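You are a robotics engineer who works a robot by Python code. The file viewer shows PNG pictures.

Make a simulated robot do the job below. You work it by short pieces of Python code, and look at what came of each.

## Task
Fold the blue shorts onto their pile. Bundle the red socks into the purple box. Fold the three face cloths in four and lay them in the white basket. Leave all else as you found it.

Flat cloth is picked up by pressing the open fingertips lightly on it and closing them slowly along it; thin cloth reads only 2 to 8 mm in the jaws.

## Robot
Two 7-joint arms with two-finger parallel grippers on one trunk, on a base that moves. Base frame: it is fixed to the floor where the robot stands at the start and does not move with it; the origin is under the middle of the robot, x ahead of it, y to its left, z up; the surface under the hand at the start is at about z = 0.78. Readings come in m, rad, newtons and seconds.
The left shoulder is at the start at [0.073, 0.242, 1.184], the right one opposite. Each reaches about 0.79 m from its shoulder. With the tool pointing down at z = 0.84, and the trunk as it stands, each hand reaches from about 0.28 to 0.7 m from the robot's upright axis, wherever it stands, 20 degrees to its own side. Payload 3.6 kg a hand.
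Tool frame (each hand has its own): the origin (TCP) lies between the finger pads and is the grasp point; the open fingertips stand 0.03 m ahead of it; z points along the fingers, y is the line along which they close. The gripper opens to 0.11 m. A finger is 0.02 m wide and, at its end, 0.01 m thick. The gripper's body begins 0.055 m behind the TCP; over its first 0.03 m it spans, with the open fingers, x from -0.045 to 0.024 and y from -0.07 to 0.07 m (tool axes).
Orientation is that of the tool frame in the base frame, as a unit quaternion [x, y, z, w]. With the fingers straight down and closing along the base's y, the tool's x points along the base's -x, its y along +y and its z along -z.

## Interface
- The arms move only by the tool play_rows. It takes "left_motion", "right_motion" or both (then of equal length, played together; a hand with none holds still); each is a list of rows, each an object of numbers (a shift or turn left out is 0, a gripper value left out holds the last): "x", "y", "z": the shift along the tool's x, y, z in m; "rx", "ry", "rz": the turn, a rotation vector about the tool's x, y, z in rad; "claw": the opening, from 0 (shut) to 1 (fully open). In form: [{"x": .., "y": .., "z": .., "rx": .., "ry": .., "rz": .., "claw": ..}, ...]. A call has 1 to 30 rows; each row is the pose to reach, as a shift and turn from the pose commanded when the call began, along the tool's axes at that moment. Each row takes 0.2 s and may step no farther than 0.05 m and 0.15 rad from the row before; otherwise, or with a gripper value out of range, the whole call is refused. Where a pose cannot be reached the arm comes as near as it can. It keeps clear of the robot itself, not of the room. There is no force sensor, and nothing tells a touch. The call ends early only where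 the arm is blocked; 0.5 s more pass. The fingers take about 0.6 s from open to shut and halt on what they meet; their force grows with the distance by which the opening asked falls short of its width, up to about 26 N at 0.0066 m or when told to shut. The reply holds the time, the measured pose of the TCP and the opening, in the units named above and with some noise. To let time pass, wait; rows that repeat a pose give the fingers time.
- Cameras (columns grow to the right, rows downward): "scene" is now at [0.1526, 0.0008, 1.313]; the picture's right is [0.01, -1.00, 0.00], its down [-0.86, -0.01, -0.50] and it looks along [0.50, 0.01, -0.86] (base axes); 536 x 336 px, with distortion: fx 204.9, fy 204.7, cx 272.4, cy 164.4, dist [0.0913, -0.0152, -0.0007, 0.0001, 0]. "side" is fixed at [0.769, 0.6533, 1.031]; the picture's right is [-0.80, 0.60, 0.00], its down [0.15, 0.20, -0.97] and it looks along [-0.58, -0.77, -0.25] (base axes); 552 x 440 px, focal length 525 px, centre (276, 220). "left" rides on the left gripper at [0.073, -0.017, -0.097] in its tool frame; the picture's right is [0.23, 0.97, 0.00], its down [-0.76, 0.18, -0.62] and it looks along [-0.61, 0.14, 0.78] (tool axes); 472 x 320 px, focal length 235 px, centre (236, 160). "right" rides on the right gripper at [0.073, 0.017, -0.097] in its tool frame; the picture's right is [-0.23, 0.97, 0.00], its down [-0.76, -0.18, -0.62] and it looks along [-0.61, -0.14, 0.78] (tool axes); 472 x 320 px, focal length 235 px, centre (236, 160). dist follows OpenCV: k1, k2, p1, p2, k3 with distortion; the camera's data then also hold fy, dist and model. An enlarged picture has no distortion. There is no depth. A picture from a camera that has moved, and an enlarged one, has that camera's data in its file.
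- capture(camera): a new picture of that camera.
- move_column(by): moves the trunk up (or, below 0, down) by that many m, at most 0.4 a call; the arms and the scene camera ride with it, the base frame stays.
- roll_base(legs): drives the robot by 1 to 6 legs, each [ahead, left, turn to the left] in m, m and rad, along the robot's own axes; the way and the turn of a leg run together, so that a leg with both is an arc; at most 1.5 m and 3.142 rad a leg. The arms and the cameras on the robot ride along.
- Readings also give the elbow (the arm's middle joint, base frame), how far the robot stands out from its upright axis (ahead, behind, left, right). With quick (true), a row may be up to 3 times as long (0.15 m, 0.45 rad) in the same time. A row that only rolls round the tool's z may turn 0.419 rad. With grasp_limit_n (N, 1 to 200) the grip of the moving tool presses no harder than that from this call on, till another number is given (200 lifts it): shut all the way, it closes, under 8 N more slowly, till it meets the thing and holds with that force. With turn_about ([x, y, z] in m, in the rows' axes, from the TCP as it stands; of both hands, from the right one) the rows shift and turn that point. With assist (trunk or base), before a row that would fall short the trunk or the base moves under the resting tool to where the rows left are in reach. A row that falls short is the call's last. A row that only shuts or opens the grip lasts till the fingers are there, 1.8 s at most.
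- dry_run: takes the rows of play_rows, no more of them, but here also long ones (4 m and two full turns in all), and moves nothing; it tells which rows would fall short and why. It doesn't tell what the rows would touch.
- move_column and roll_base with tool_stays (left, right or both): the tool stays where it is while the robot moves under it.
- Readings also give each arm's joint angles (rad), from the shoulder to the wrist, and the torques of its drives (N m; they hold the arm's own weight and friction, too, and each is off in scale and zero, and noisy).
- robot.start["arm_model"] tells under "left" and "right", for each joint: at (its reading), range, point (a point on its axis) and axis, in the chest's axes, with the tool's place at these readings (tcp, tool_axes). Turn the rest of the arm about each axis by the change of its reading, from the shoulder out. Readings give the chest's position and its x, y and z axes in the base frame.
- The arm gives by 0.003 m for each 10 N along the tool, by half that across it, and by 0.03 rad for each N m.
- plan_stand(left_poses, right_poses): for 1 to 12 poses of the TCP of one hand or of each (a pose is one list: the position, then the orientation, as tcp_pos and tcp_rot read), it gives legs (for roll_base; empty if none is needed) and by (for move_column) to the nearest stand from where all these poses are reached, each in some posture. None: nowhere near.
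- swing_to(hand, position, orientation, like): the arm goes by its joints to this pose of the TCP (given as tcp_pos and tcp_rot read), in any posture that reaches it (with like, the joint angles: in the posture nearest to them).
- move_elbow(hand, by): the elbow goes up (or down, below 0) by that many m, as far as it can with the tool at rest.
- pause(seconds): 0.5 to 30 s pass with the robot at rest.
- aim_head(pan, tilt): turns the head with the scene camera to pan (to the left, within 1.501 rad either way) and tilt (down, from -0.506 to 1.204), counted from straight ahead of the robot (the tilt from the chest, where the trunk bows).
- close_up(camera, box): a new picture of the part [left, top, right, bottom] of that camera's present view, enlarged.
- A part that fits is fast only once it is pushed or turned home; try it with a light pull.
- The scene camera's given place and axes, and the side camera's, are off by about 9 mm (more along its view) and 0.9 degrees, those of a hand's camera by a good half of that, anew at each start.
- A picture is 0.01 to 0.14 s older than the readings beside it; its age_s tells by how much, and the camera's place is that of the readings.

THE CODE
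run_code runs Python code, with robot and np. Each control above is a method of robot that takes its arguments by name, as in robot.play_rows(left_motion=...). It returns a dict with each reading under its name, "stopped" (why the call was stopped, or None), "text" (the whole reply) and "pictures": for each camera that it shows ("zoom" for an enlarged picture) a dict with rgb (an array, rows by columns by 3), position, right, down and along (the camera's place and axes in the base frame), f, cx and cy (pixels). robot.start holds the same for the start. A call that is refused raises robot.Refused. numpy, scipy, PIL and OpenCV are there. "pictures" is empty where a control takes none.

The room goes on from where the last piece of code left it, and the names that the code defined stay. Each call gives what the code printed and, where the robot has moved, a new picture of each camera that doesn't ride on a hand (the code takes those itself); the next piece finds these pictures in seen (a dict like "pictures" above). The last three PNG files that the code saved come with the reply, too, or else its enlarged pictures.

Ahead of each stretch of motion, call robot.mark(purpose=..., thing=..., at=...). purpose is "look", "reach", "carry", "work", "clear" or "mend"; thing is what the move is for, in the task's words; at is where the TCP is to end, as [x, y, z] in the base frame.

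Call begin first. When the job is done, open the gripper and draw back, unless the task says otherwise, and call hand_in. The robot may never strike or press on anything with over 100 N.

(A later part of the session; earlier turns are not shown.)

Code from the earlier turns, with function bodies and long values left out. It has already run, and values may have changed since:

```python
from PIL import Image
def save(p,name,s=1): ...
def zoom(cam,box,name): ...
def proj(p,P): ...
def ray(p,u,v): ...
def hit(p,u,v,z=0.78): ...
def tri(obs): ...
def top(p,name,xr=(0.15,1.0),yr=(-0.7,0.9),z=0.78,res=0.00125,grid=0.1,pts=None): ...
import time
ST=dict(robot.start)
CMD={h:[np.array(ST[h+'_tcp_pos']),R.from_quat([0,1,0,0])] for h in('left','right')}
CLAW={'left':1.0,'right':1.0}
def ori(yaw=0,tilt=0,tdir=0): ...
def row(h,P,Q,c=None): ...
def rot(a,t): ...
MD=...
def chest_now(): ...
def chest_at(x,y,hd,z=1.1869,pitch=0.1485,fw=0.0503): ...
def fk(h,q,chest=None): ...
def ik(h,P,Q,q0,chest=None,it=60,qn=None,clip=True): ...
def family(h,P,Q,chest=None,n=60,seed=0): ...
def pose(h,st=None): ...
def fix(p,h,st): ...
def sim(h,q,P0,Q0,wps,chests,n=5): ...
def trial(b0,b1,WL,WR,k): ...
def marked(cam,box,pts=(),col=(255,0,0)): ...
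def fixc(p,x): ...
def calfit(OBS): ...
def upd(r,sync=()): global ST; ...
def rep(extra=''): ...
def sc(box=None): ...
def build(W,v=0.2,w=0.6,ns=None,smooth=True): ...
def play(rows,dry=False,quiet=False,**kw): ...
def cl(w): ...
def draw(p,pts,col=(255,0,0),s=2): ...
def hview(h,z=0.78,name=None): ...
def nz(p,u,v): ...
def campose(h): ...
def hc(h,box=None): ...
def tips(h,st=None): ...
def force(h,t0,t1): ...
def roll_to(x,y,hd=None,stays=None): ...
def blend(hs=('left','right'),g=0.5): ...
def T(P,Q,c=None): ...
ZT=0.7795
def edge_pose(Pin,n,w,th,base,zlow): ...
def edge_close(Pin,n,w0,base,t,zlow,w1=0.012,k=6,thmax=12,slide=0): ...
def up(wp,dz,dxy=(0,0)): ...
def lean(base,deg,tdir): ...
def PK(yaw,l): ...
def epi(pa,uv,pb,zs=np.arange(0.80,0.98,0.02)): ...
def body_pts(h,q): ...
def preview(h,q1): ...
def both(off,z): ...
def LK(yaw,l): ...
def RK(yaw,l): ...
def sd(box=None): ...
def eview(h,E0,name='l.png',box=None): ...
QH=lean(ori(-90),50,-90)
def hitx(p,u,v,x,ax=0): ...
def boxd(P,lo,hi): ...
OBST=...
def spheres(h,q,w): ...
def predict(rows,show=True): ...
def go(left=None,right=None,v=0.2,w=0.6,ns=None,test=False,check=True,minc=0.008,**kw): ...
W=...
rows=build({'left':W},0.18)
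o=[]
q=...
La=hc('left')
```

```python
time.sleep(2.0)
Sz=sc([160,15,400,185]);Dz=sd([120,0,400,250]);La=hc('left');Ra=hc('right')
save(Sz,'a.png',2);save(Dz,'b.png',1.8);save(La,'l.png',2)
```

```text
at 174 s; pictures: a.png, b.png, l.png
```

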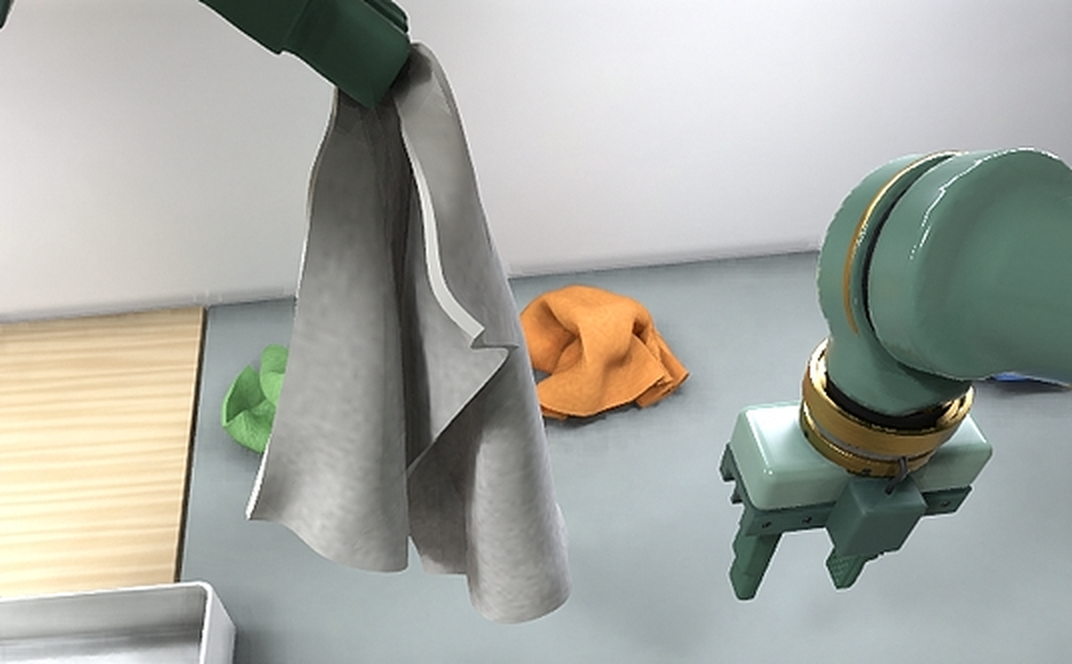

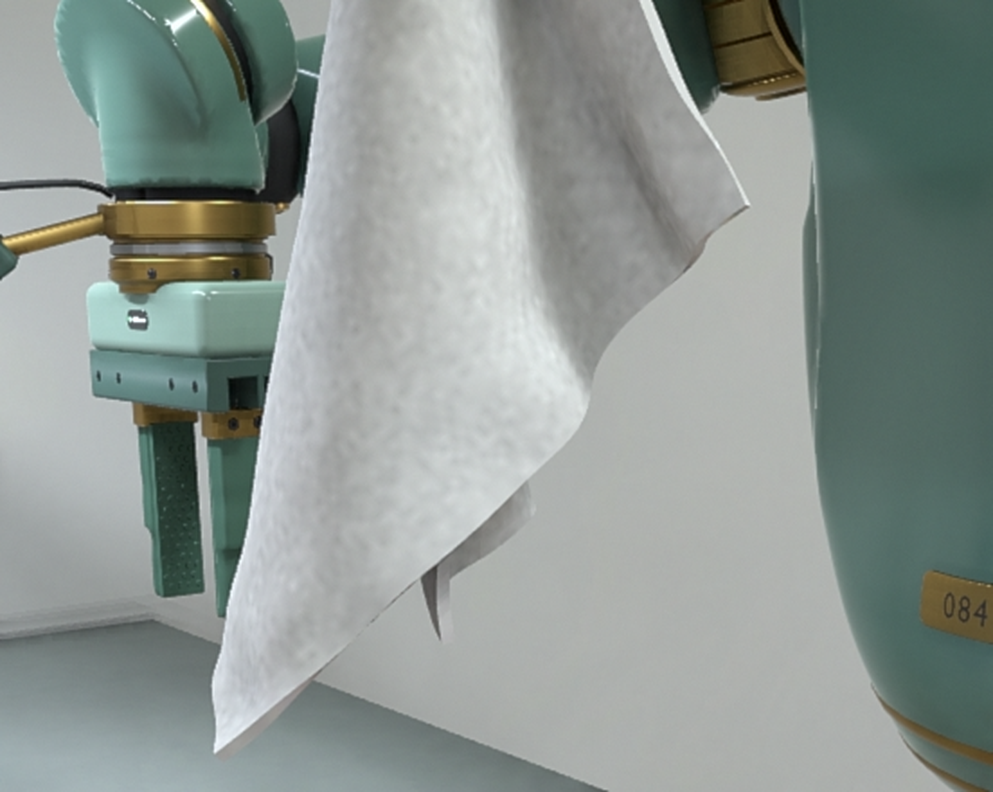

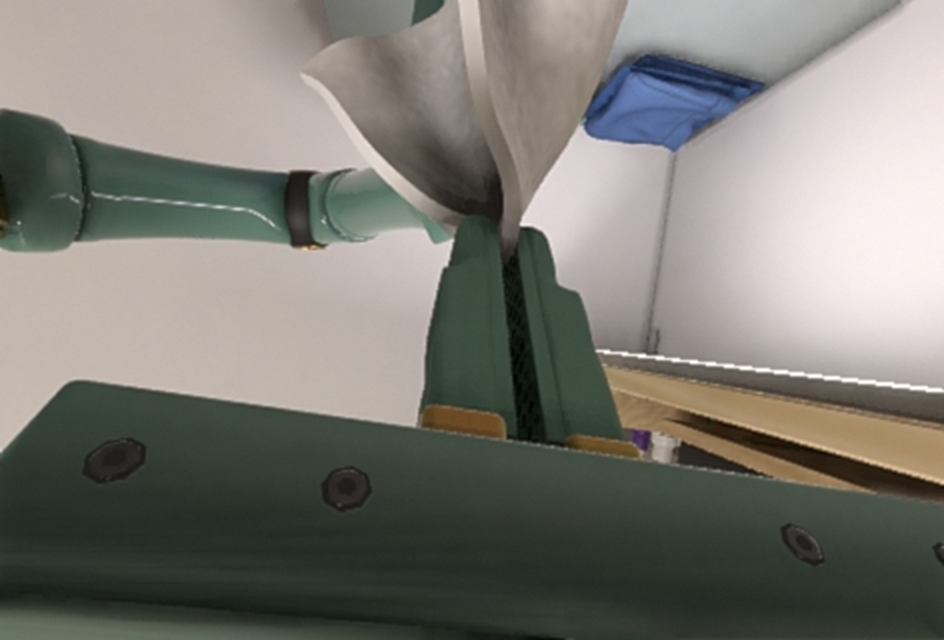

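```python
print(tri([(Sz,482/2,332/2),(La,302/2,75/2)]),tri([(Sz,482/2,332/2),(Dz,748/1.8,205/1.8)]),tri([(Sz,248/2,517/2),(Dz,748/1.8,205/1.8)]))
print(tri([(Sz,248/2,517/2),(Dz,220/1.8,752/1.8)]),tri([(Sz,248/2,517/2),(Dz,442/1.8,640/1.8)]),tri([(Sz,425/2,573/2),(Dz,442/1.8,640/1.8)]))
ims=[]
for i in range(4):
    p=sd([120,0,400,250]);ims.append(p['rgb']);time.sleep(0.2)
Image.fromarray(np.vstack([np.hstack(ims[:2]),np.hstack(ims[2:])])).save('b.png')
```

```text
(array([0.412, 0.203, 1.159]), [0.0008514306941724269, 0.0008514306941723055]) (array([0.417, 0.227, 1.09 ]), [0.05490863370726404, 0.05490863370726401]) (array([0.437, 0.301, 1.051]), [0.0029680807463885613, 0.0029680807463884668])
(array([0.585, 0.33 , 0.911]), [0.030168659268637738, 0.03016865926863809]) (array([0.541, 0.327, 0.94 ]), [0.011853466335271122, 0.011853466335271116]) (array([0.491, 0.234, 0.921]), [0.0018936354469409691, 0.0018936354469408455])
at 177 s; pictures: b.png
```

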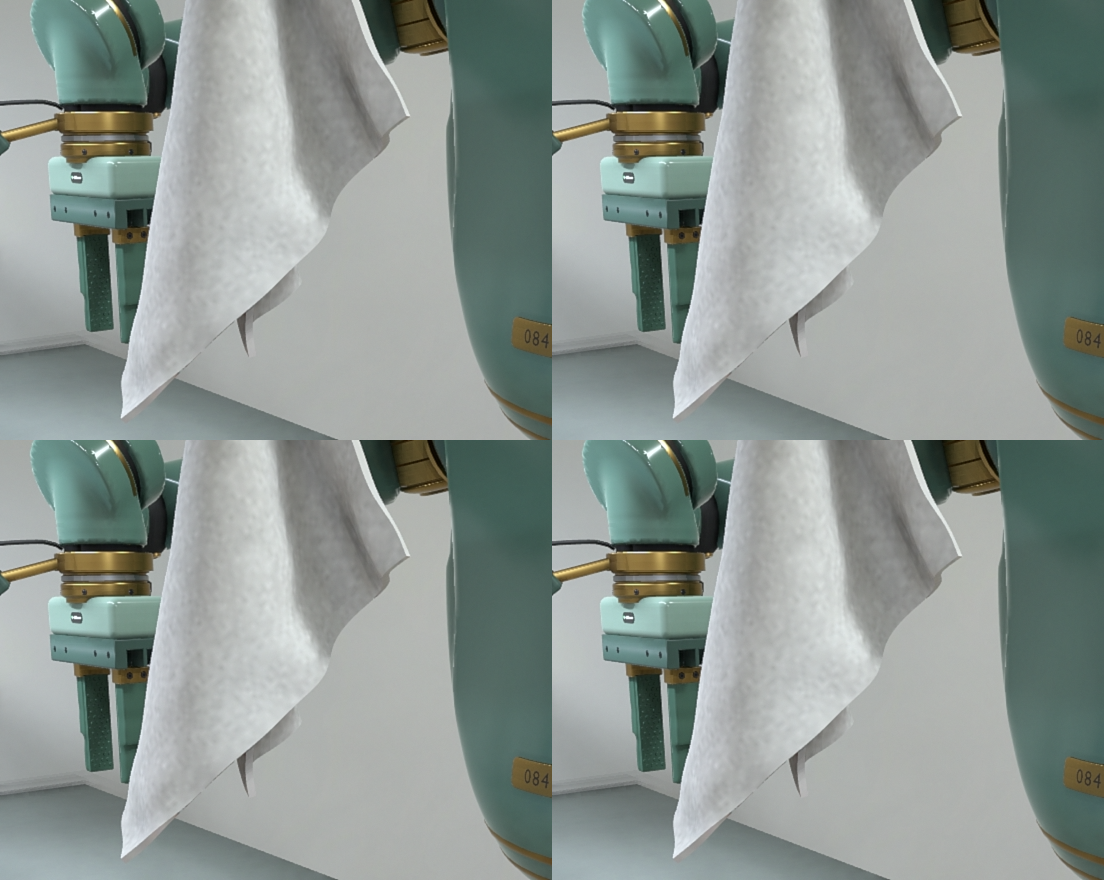

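```python
blend(('left',),0.5)
def LL(a,b):return lean(lean(ori(-90),a,-90),b,0)
robot.mark(purpose='work',thing='face cloths',at=[0.36,0.12,0.84])
WL=[T([0.515,0.25,1.14],LL(48,10)),T([0.525,0.255,1.08],LL(42,18)),T([0.485,0.245,1.0],LL(32,18)),T([0.435,0.215,0.93],LL(24,16)),T([0.395,0.165,0.86],LL(18,14)),T([0.375,0.12,0.81],LL(12,12))]
WR=[([0.46,-0.03,0.93],None),([0.45,-0.08,0.93],None),([0.44,-0.12,0.93],None),([0.43,-0.14,0.93],None),(None,None),(None,None)]
go(left=WL,right=WR,test=True)
go(left=WL,right=WR,v=[0.12,0.12,0.15,0.15,0.15,0.13])
Sz=sc([190,110,400,270]);Dz=sd([60,200,460,440]);save(Sz,'a.png',2);save(Dz,'b.png',1.8);La=hc('left');save(La,'l.png',2)
```

```text
pred l [ 1.064  0.09  -1.603  1.976  1.308 -1.982  1.007] elb [0.422 0.438 0.99 ] err 0.000 marg 0.09
pred r [ 1.274  1.229 -1.265  2.092  1.989 -1.879 -1.834] elb [ 0.194 -0.305  1.134] err 0.000 marg 0.42
clear {'shelf': (0.026, 'l', 'body', 1)}
dry 15 rows: every row is in reach
clear {'shelf': (0.026, 'l', 'body', 3)}
dry 21 rows: every row is in reach
l tcp [0.3711, 0.1246, 0.8399] err mm [ 2.2 -1.6  1.2] rot [-0.006 -0.006 -0.001] w 0.0030 elb [0.424 0.44  0.991]
   q [ 1.06  0.09 -1.6   1.98  1.3  -1.98  1.  ] tq [11.5, -3.55, 7.63, 3.68, -0.43, -0.04, -0.16]
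r tcp [0.4276, -0.1415, 0.9293] err mm [-2.4 -1.5 -0.7] rot [0.004 0.    0.002] w 0.0498 elb [ 0.19  -0.306  1.135]
   q [ 1.27  1.24 -1.26  2.1   1.99 -1.87 -1.84] tq [10.17, 3.99, 6.41, 1.02, 0.05, -0.03, -0.24]
t 181.3 base [0.0693, 0.2426, -0.136] chest [0.1252, 0.2354, 1.1851] stopped None
at 182 s; pictures: scene, side, a.png, b.png, l.png
```

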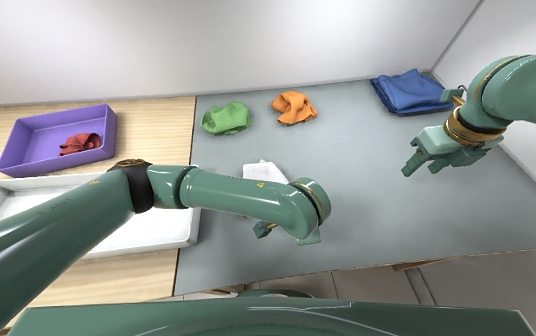

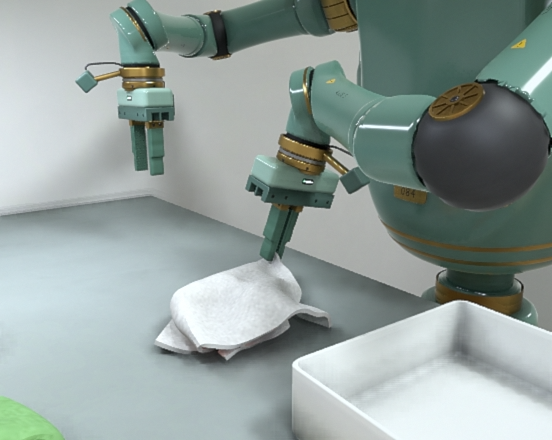

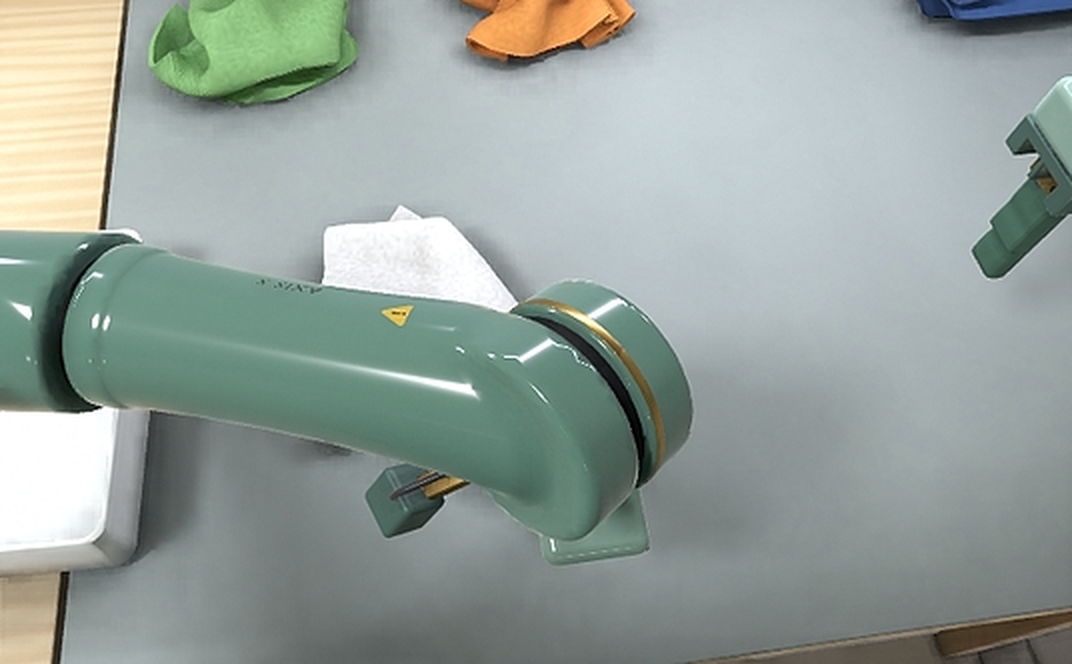

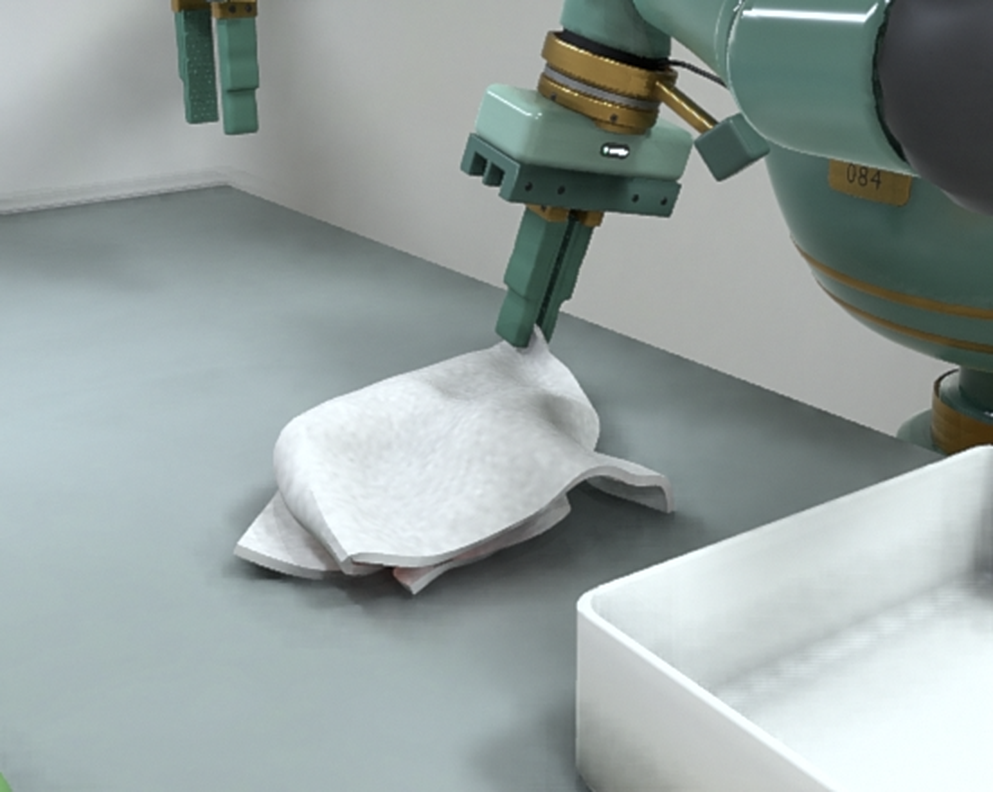

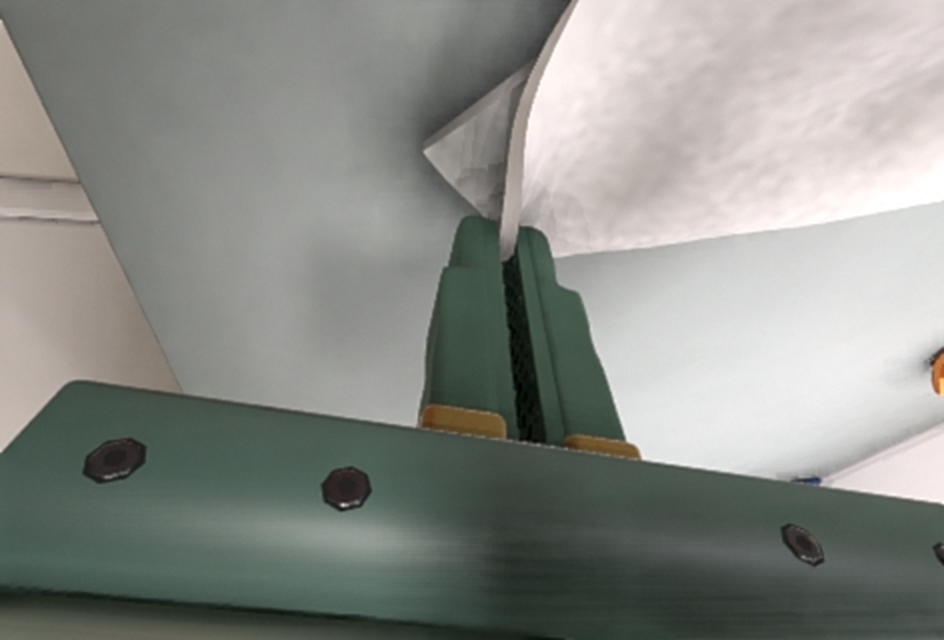

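```python
print('P1',hit(La,425/2,150/2,0.785),'P2',hit(Dz,675/1.8,512/1.8,0.782),'Q2',hit(Dz,350/1.8,562/1.8,0.79),hit(Dz,237/1.8,550/1.8,0.783),hit(Dz,412/1.8,592/1.8,0.782))
robot.mark(purpose='reach',thing='face cloths',at=[0.40,0.27,0.81])
WL=[T([0.378,0.122,0.806],LL(12,12),cl(0.025)),T([0.372,0.125,0.845],LL(10,10),cl(0.035)),T([0.385,0.285,0.865],LL(8,4),cl(0.044))]
go(left=WL,v=[0.05,0.15,0.22])
Sz=sc([210,140,370,260]);Dz=sd([130,240,360,390]);save(Sz,'a.png',2);save(Dz,'b.png',1.8);La=hc('left');save(La,'l.png',2)
```

```text
P1 [0.354 0.135 0.785] P2 [0.41  0.277 0.782] Q2 [0.551 0.246 0.79 ] [0.576 0.198 0.783] [0.537 0.268 0.782]
clear {}
dry 7 rows: every row is in reach
l tcp [0.3816, 0.2904, 0.8938] err mm [-1.3  1.2 -0.8] rot [ 0.002 -0.003 -0.003] w 0.0436 elb [0.422 0.597 1.04 ]
   q [ 1.15  0.62 -1.44  2.42  1.67 -2.03  0.94] tq [12.48, 0.58, 6.88, 2.87, -0.27, -0.02, -0.09]
r tcp [0.4276, -0.1414, 0.9293] err mm [-2.4 -1.4 -0.7] rot [0.004 0.    0.002] w 0.0498 elb [ 0.192 -0.308  1.132]
   q [ 1.27  1.24 -1.26  2.1   1.99 -1.87 -1.84] tq [10.74, 3.35, 6.25, 0.99, 0.05, -0.09, -0.15]
t 184.0 base [0.0693, 0.2426, -0.136] chest [0.1253, 0.2355, 1.1849] stopped None
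at 184 s; pictures: scene, side, a.png, b.png, l.png
```

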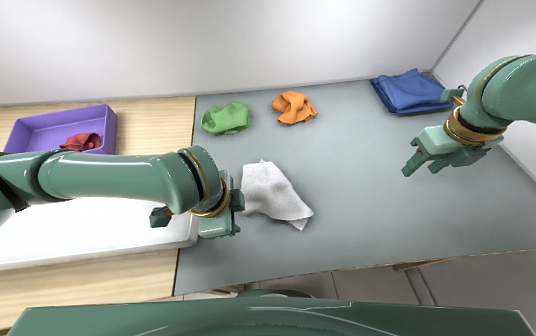

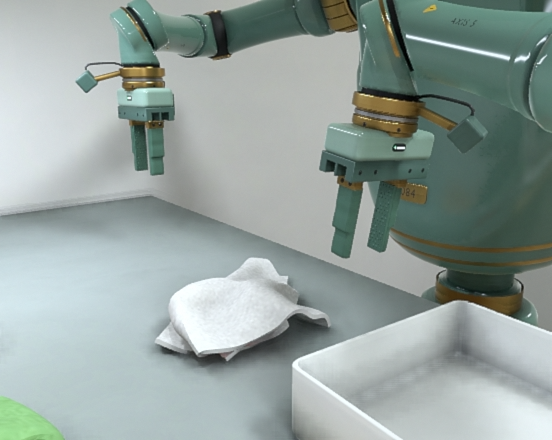

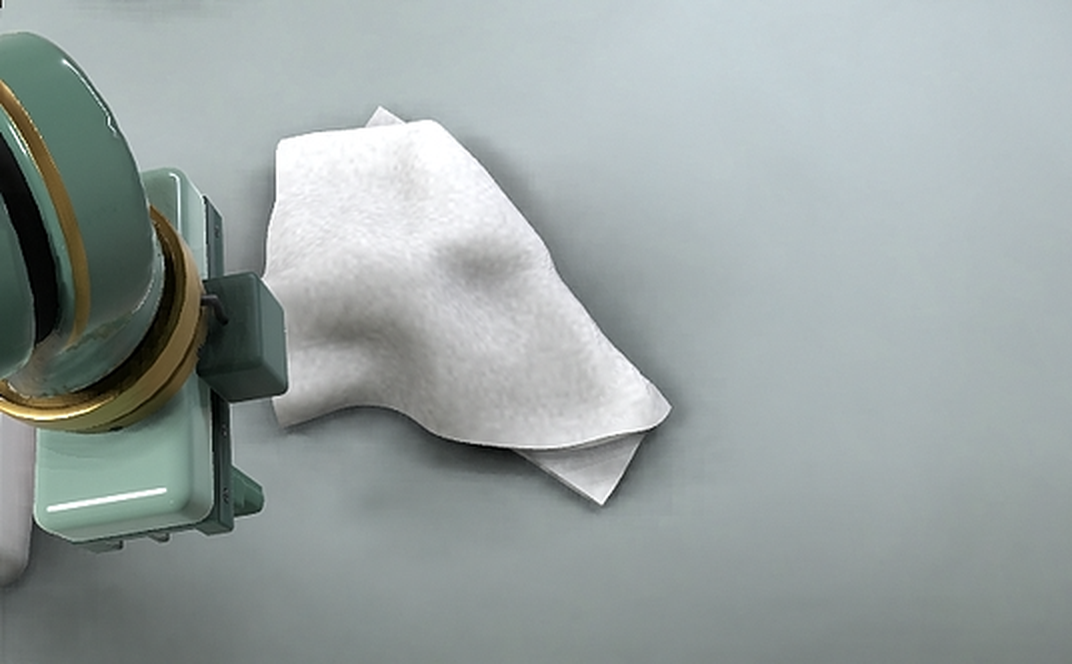

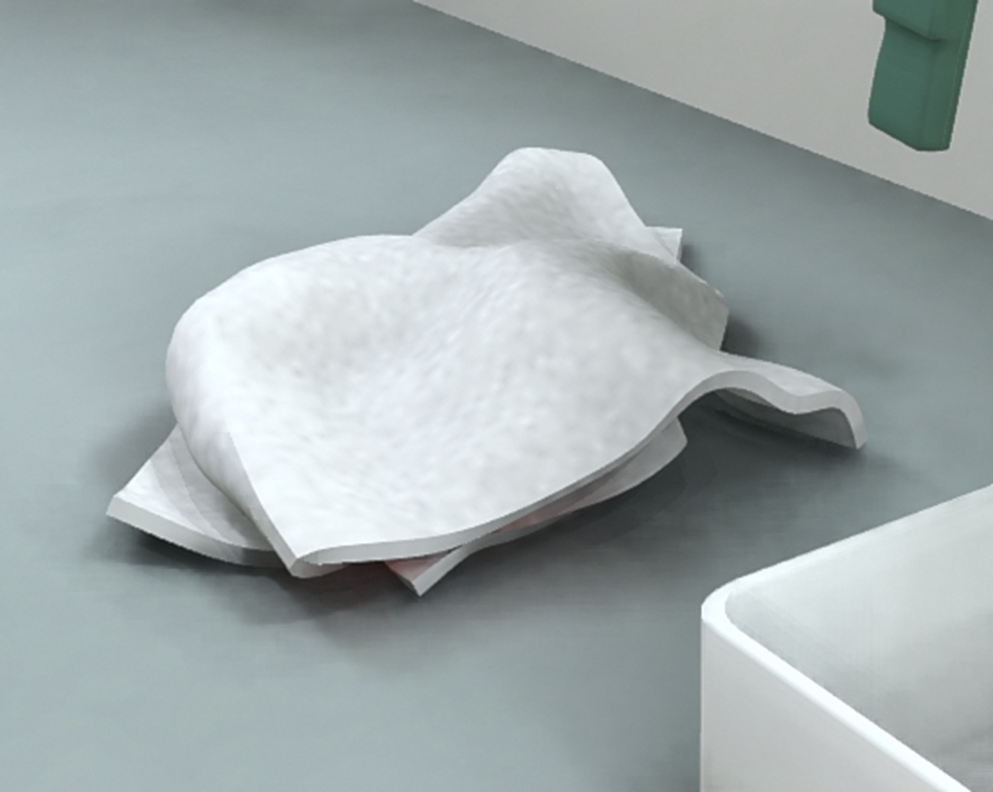

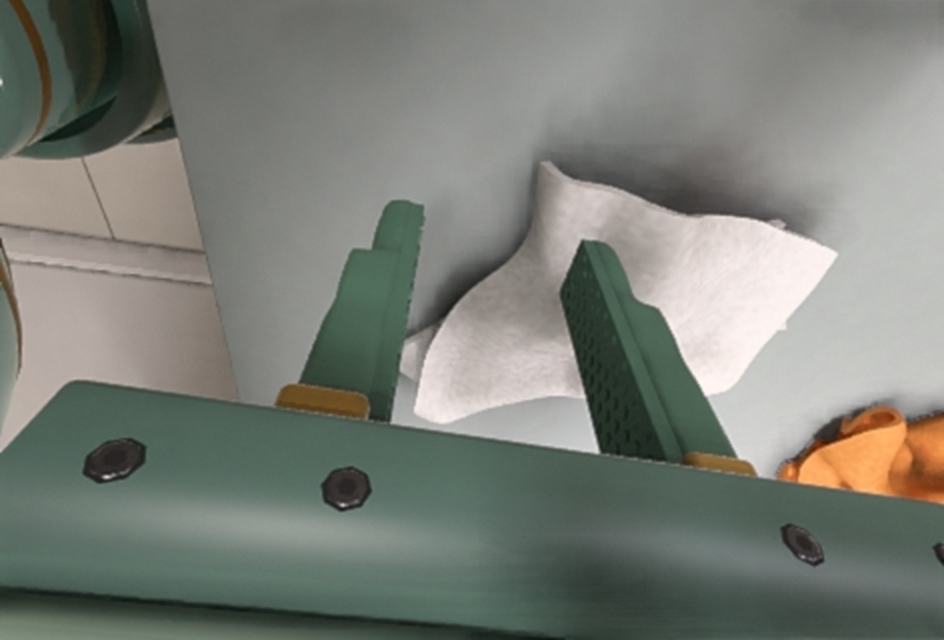

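```python
blend(g=0.5)
print('P2',tri([(La,546/2,161/2),(Dz,863/1.8,443/1.8)]),tri([(La,546/2,161/2),(Sz,279/2,428/2)]),'P1',tri([(Sz,602/2,504/2),(Dz,682/1.8,230/1.8)]))
top(Sz,'t1.png',xr=(0.31,0.61),yr=(0.06,0.33),res=0.0004,grid=0.02,z=0.787)
top(La,'t2.png',xr=(0.31,0.61),yr=(0.06,0.33),res=0.0004,grid=0.02,z=0.79)
```

```text
P2 (array([0.415, 0.278, 0.786]), [0.001189699284723485, 0.001189699284723607]) (array([0.414, 0.277, 0.785]), [0.0018131959522271334, 0.0018131959522271785]) P1 (array([0.356, 0.132, 0.784]), [0.0006709332022903106, 0.0006709332022903277])
at 184 s; pictures: t1.png, t2.png
```

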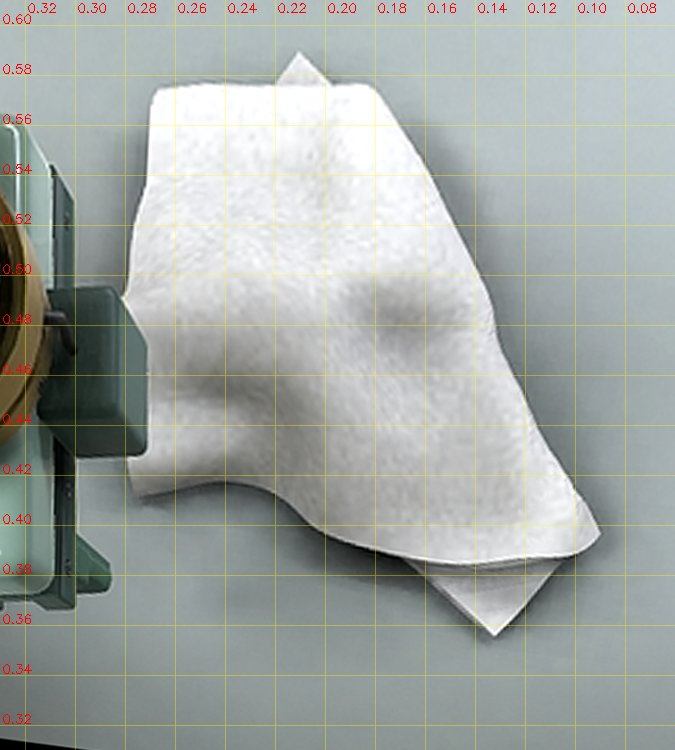

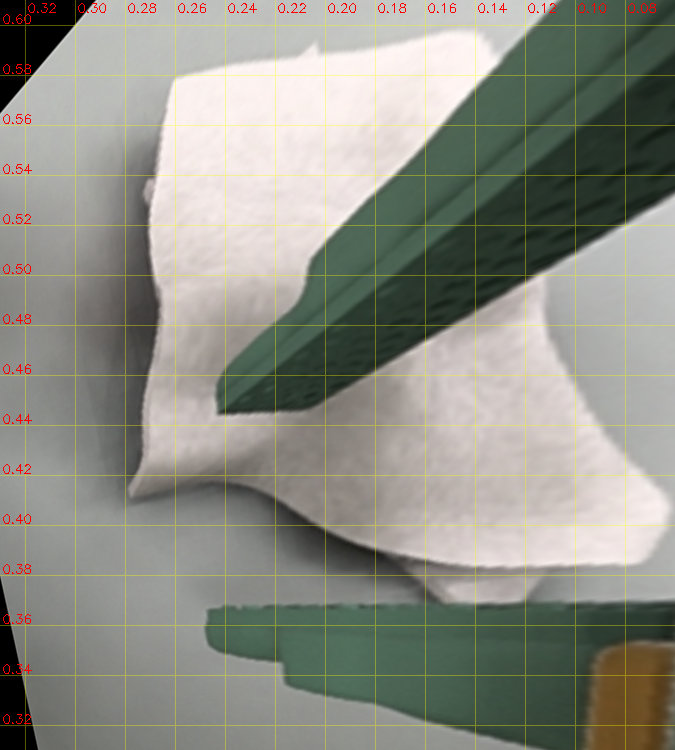

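```python
def corner(tip,head,depth=0.028,w0=0.042,t=0.0035,yaw=None,near=None,tilt=0,k=2,thmax=14):
    "edge grip on a corner whose diagonal points to heading head"
    a=np.radians(head);d=np.array([np.cos(a),np.sin(a)])
    if yaw is None:
        yaw=head-90
        while yaw-near>90:yaw-=180
        while yaw-near<-90:yaw+=180
    B=ori(yaw)
    if tilt:B=lean(B,tilt,head+90)
    return edge_close(np.array(tip[:2])+d*depth,-d,w0,B,t,ZT-0.001,w1=0.012,k=k,thmax=thmax)
EL=corner([0.413,0.278],-42,depth=0.03,w0=0.044,near=-110)
ER=corner([0.356,0.133],2,depth=0.026,w0=0.04,near=-270)
robot.mark(purpose='reach',thing='face cloths',at=ER[0][0].tolist())
WL=[up(EL[0],0.05),up(EL[0],0.03)];WR=[([0.37,0.02,0.885],ori(-235),cl(0.04)),up(ER[0],0.03,(-0.012,0))]
go(left=WL+[EL[0]],right=WR+[ER[0]],test=True)
go(left=WL,right=WR,v=0.22,w=0.72)
L1=eview('left',EL[0],'l.png',[130,10,350,170]);R1=eview('right',ER[0],'r.png',[130,10,350,170])
```

```text
pred l [ 0.974  0.519 -1.438  2.1    1.485 -1.983 -0.016] elb [0.404 0.572 0.991] err 0.000 marg 0.12
pred r [ 1.13   0.479 -1.689  2.19   1.458 -1.91   0.618] elb [ 0.333 -0.156  1.018] err 0.000 marg 0.14
clear {'basketN': (0.047, 'l', 'body', 14), 'basketR': (0.047, 'l', 'body', 14), 'hands': (0.018, 14)}
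dry 15 rows: every row is in reach
clear {'hands': (0.027, 11)}
dry 12 rows: every row is in reach
l tcp [0.4184, 0.2726, 0.8407] err mm [ 1.  -1.4  0.3] rot [-0.004 -0.001 -0.001] w 0.0436 elb [0.418 0.572 1.01 ]
   q [ 1.06  0.52 -1.44  2.15  1.6  -2.03  0.06] tq [12.43, 0.9, 6.59, 3.31, -0.19, -0.09, -0.12]
r tcp [0.3473, 0.1344, 0.8384] err mm [-0.5  1.3 -2. ] rot [-0.001 -0.     0.   ] w 0.0397 elb [ 0.345 -0.152  1.034]
   q [ 1.21  0.47 -1.7   2.28  1.55 -1.97  0.74] tq [11.9, -0.72, 4.87, 3.62, 0.12, -0.22, -0.15]
t 187.1 base [0.0693, 0.2426, -0.136] chest [0.1252, 0.2356, 1.1853] stopped None
at 187 s; pictures: scene, side, l.png, r.png
```

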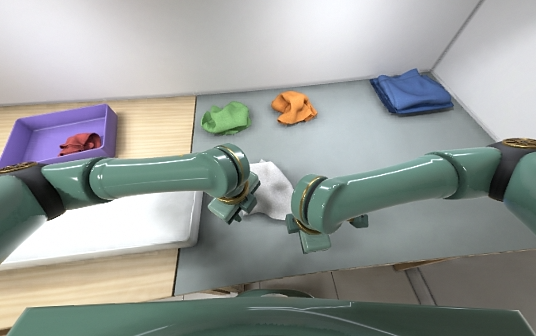

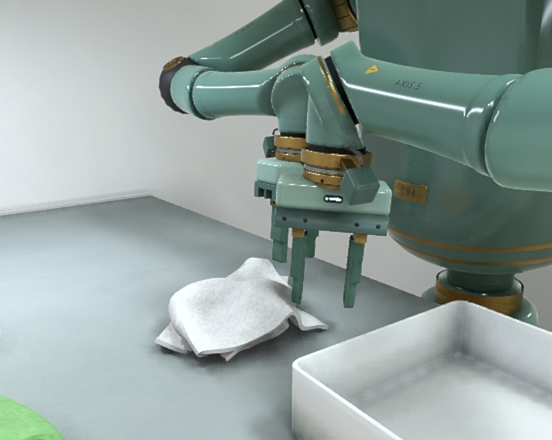

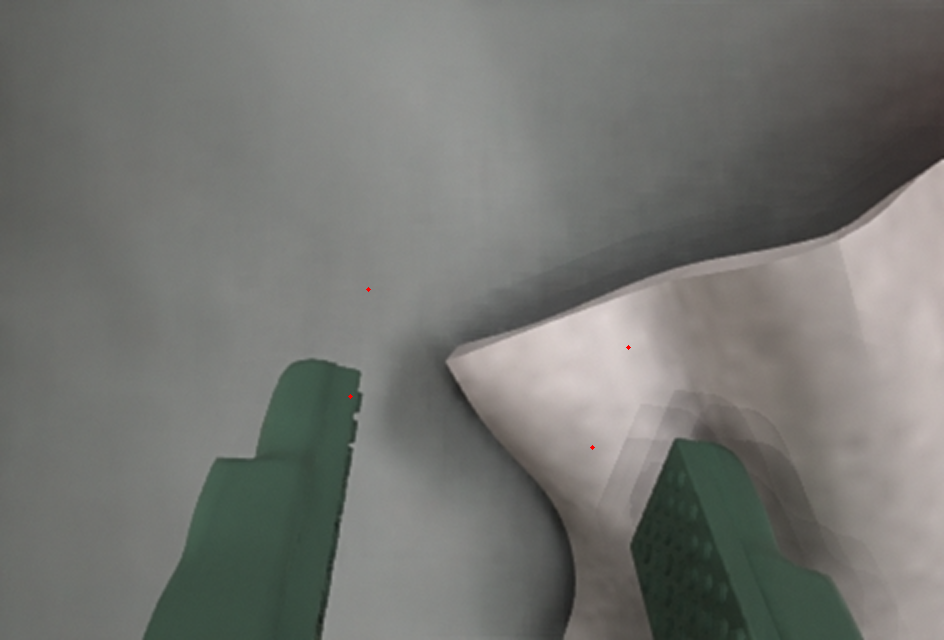

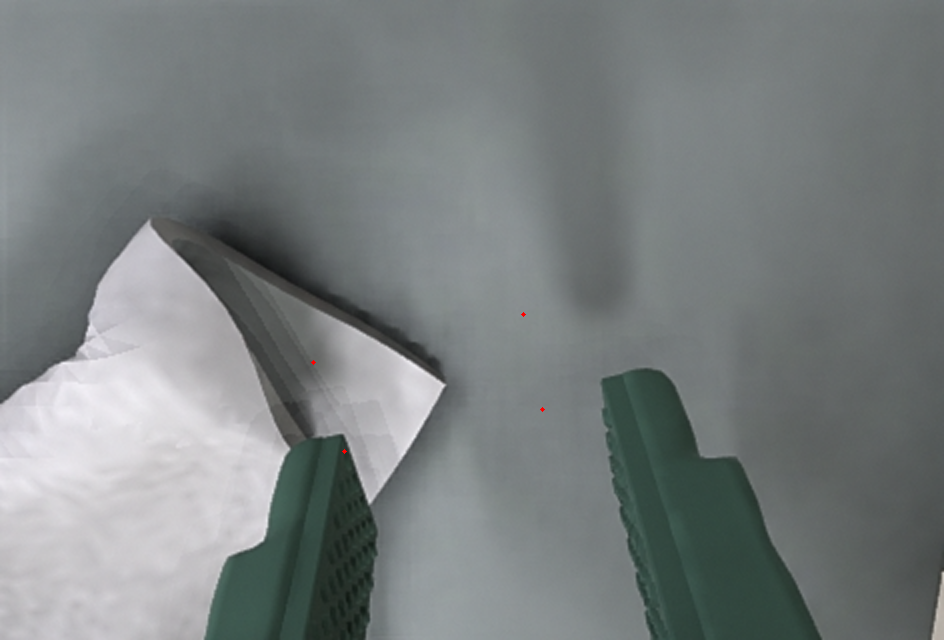

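```python
blend(g=0.4)
WL=[up(EL[0],0.012),up(EL[0],0.005),EL[0]]+EL[1:]+[(None,None,0.0)]
WR=[up(ER[0],0.006,(-0.012,0)),up(ER[0],0.004),ER[0]]+ER[1:]+[(None,None,0.0)]
go(left=WL,right=WR,v=[0.1,0.06,0.04,0.2,0.2,0.2],check=False)
Image.fromarray(np.hstack([hc('left',[150,50,350,200])['rgb'],hc('right',[150,50,350,200])['rgb']])).save('c.png')
save(sd([130,240,360,390]),'b.png',1.5)
```

```text
l tcp [0.4262, 0.2653, 0.8128] err mm [-0.4 -0.5  2.5] rot [-0.003 -0.002 -0.001] w 0.0041 elb [0.395 0.58  0.984]
   q [ 0.93  0.54 -1.41  2.13  1.32 -1.89 -0.08] tq [11.49, 0.1, 6.03, 3.28, -0.31, 0.09, -0.13]
r tcp [0.3696, 0.134, 0.8119] err mm [-0.7  0.5  1.6] rot [-0.005 -0.004  0.   ] w 0.0041 elb [ 0.335 -0.154  1.017]
   q [ 1.13  0.48 -1.72  2.22  1.32 -1.92  0.66] tq [11.05, 0.31, 4.41, 3.15, -0.23, -0.21, -0.2]
t 194.1 base [0.0693, 0.2426, -0.136] chest [0.1233, 0.2355, 1.186] stopped None
at 194 s; pictures: scene, side, c.png, b.png
```

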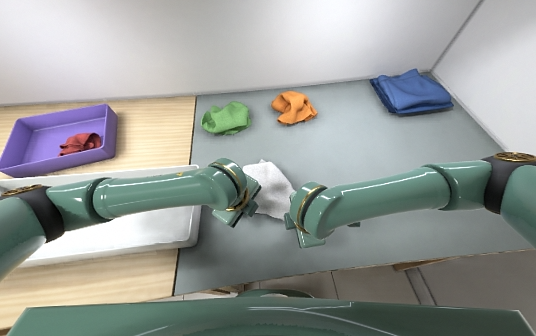

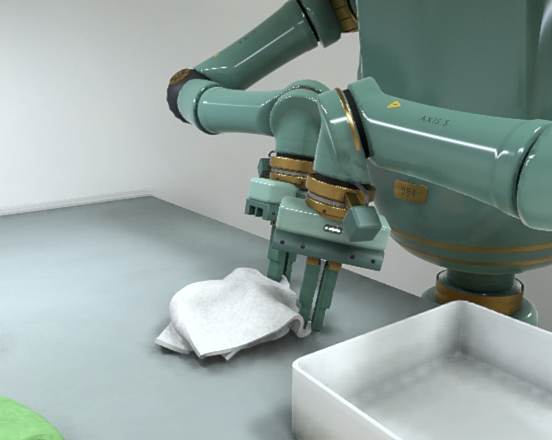

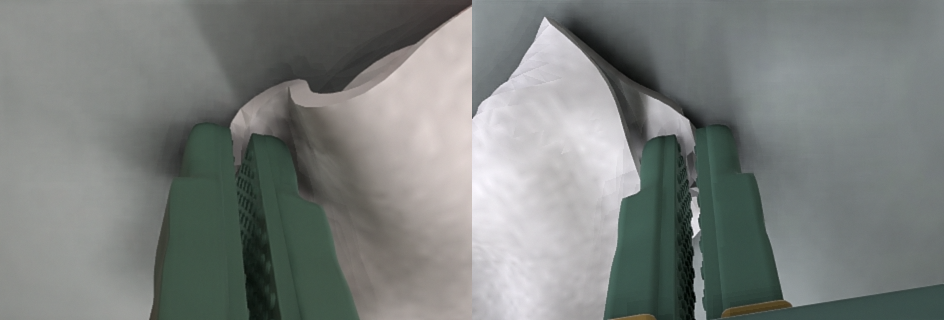

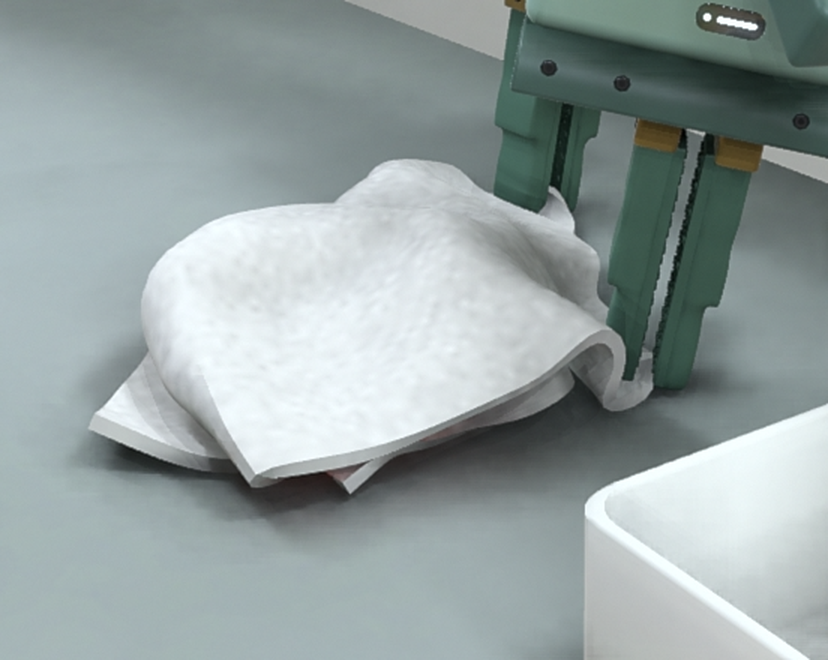

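```python
def QL_(yaw,a,b=0):return lean(lean(ori(yaw),a,-90),b,0)
def QR_(yaw,a,b=0):return lean(lean(ori(yaw),a,90),b,0)
robot.mark(purpose='work',thing='face cloths',at=[0.45,0.135,1.09])
WL=[T([0.432,0.262,0.83],QL_(-126,10,8)),T([0.445,0.255,0.93],QL_(-110,18,4)),T([0.455,0.247,1.03],QL_(-95,28)),T([0.455,0.245,1.07],QL_(-90,33))]
WR=[T([0.372,0.115,0.83],QR_(-252,5,8)),T([0.405,0.06,0.93],QR_(-190,15,4)),T([0.445,0.032,1.03],QR_(-130,27)),T([0.455,0.025,1.07],QR_(-105,33))]
go(left=WL,right=WR,test=True)
go(left=WL,right=WR,v=0.18,w=0.72)
time.sleep(1.0)
Sz=sc([170,30,430,220]);save(Sz,'a.png',2);save(sd(),'b.png',1.5)
```

```text
pred l [ 1.417  0.71  -0.957  2.265  2.161 -1.755  0.602] elb [0.443 0.623 1.124] err 0.000 marg 0.21
pred r [ 1.4    0.987 -0.929  2.043  2.525 -1.845 -2.934] elb [ 0.262 -0.277  1.14 ] err 0.000 marg 0.07
clear {'hands': (0.025, 0)}
dry 26 rows: every row is in reach
clear {'hands': (0.025, 0)}
dry 23 rows: every row is in reach
l tcp [0.454, 0.2606, 1.0948] err mm [-1.  -0.7 -0.4] rot [-0.     0.002 -0.004] w 0.0034 elb [0.442 0.623 1.128]
   q [ 1.43  0.71 -0.97  2.27  2.16 -1.74  0.6 ] tq [13.69, 1.46, 7.15, -0.34, -0.27, 0.47, -0.12]
r tcp [0.4574, 0.0072, 1.0973] err mm [ 2.4 -1.5  2.1] rot [ 0.001 -0.001  0.004] w 0.0041 elb [ 0.268 -0.273  1.131]
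   q [ 1.36  0.96 -0.86  2.04  2.54 -1.91 -2.89] tq [12.97, 2.68, 6.15, 0.85, 0.23, 0.33, -0.27]
t 199.2 base [0.0693, 0.2426, -0.136] chest [0.1238, 0.2351, 1.1864] stopped None
at 201 s; pictures: scene, side, a.png, b.png
```

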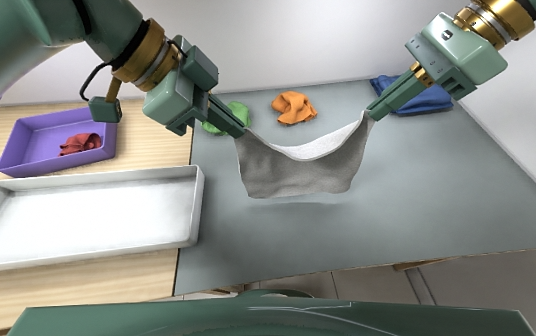

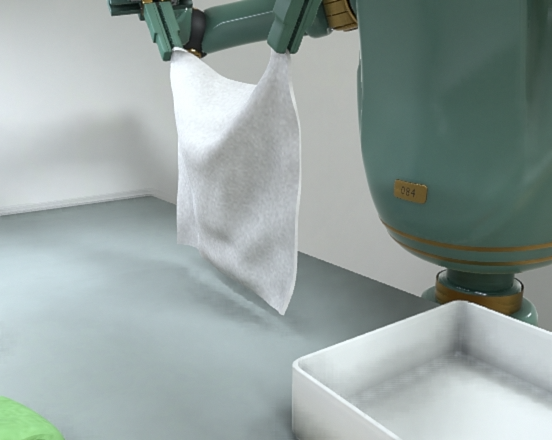

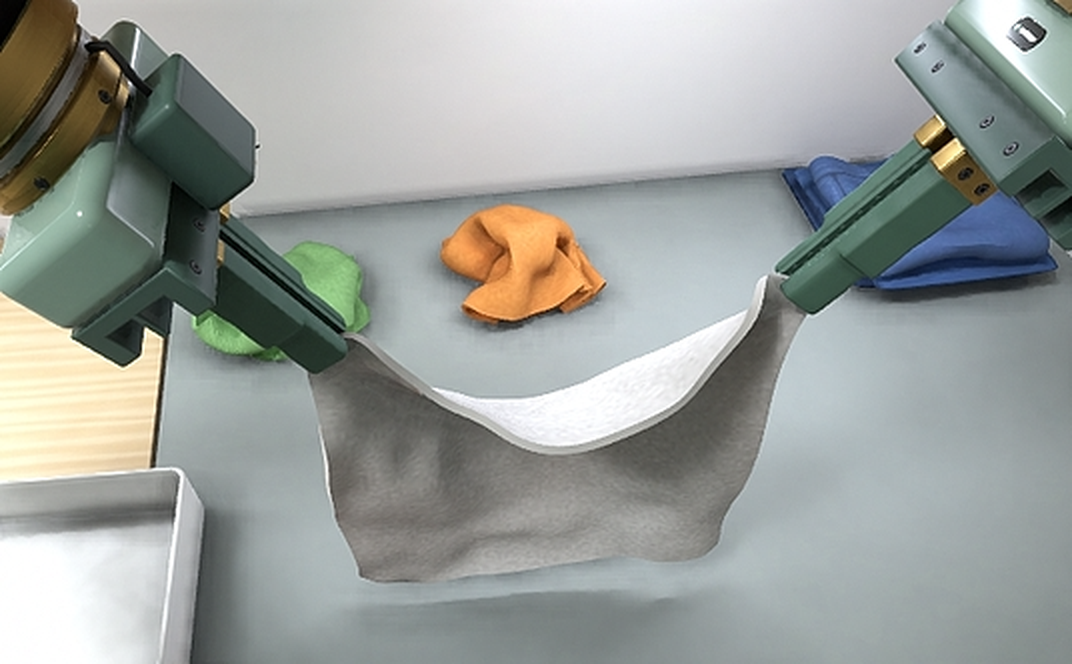

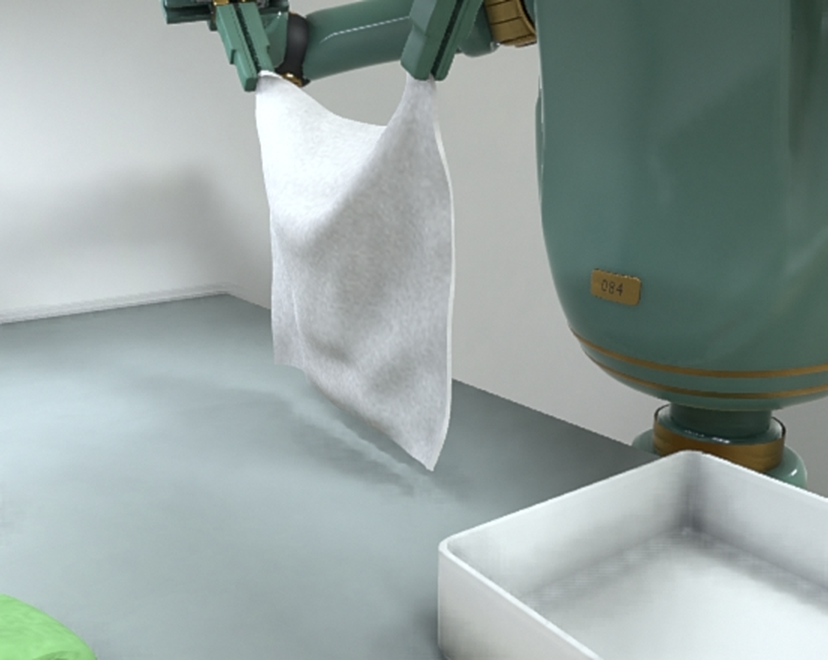

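```python
Dz=sd();Sz=sc([170,30,430,220])
bl=tri([(Dz,433/1.5,469/1.5),(Sz,361/2,578/2)]);br=tri([(Dz,275/1.5,364/1.5),(Sz,718/2,549/2)]);print(bl,br,np.linalg.norm(bl[0]-br[0]))
save(Sz,'a.png',2);Image.fromarray(np.hstack([hc('left')['rgb'],hc('right')['rgb']])).save('c.png')
```

```text
(array([0.458, 0.259, 0.806]), [0.002723649679781504, 0.0027236496797814367]) (array([ 0.439, -0.012,  0.815]), [0.004291761503652193, 0.004291761503652027]) 0.27117629037887225
at 202 s; pictures: a.png, c.png
```

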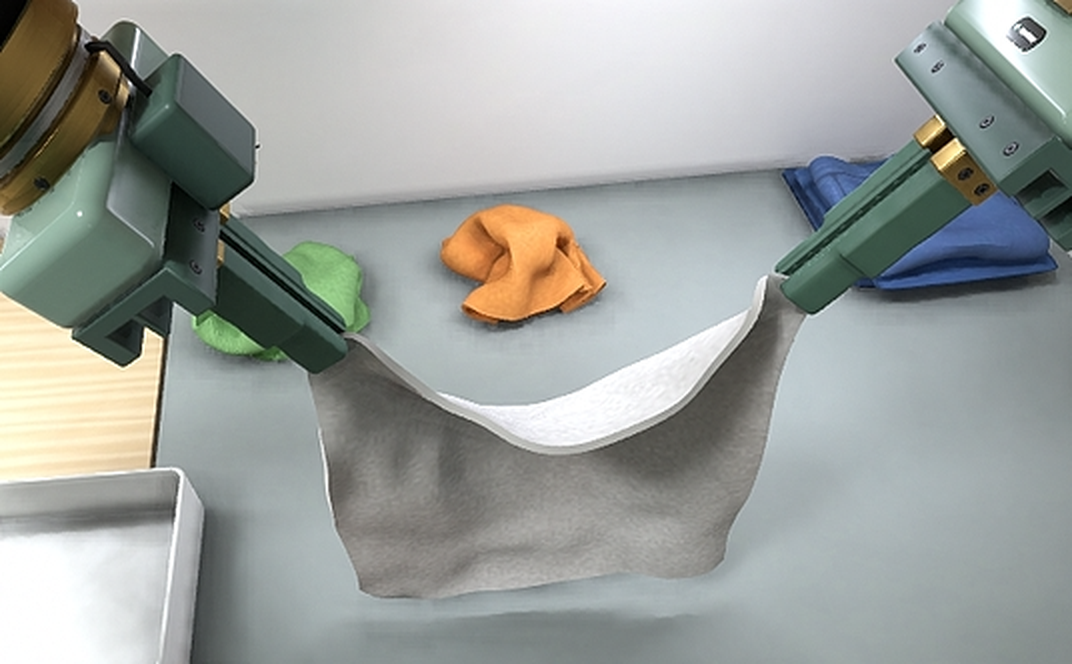

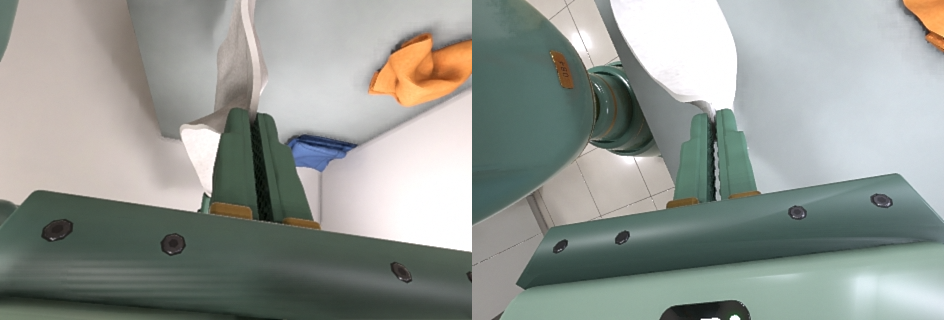

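```python
blend(g=0.5)
yl,yr=0.2575,0.0125
def pair(x,z,a,b,dy=0,yawr=-105):return T([x,yl-dy,z],QL_(-90,a,b)),T([x,yr+dy,z],QR_(yawr,a,b))
seq=[pair(0.425,1.062,33,0,0.002),pair(0.43,1.035,32,0),pair(0.47,1.0,30,0),pair(0.525,0.96,28,0),pair(0.58,0.92,26,0,0,-110)]
WL=[s[0] for s in seq];WR=[s[1] for s in seq]
go(left=WL,right=WR,test=True)
go(left=WL,right=WR,v=[0.06,0.08,0.12,0.12,0.12])
Sz=sc([190,70,420,240]);save(Sz,'a.png',2);Dz=sd([0,100,400,440]);save(Dz,'b.png',1.6)
top(Sz,'t1.png',xr=(0.38,0.66),yr=(-0.04,0.31),res=0.0005,grid=0.02,z=0.783)
```

```text
pred l [ 1.152  0.596 -1.011  1.765  1.87  -1.729  0.085] elb [0.432 0.593 1.051] err 0.000 marg 0.12
pred r [ 0.997  0.464 -0.564  1.491  2.067 -2.282 -3.002] elb [ 0.322 -0.163  1.013] err 0.003 marg 0.00
clear {'shelf': (0.037, 'l', 'wrist', 6)}
dry 8 rows: every row is in reach
clear {'shelf': (0.037, 'r', 'wrist', 11)}
dry 14 rows: every row is in reach
l tcp [0.5827, 0.2697, 0.949] err mm [ 2.7 -1.   2. ] rot [ 0.002  0.001 -0.   ] w 0.0034 elb [0.433 0.595 1.052]
   q [ 1.16  0.59 -1.01  1.76  1.88 -1.74  0.09] tq [15.77, 1.87, 7.25, 2.6, -0.03, 0.31, -0.09]
r tcp [0.5786, 0.0001, 0.9474] err mm [-1.4  0.8  0.4] rot [-0.002 -0.002  0.002] w 0.0041 elb [ 0.321 -0.167  1.014]
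   q [ 1.01  0.48 -0.59  1.51  2.08 -2.26 -3.01] tq [16.07, 2.72, 4.87, 4.36, 0.37, 0.35, -0.18]
t 205.8 base [0.0693, 0.2426, -0.136] chest [0.1238, 0.2352, 1.1852] stopped None
at 206 s; pictures: scene, side, a.png, b.png, t1.png
```

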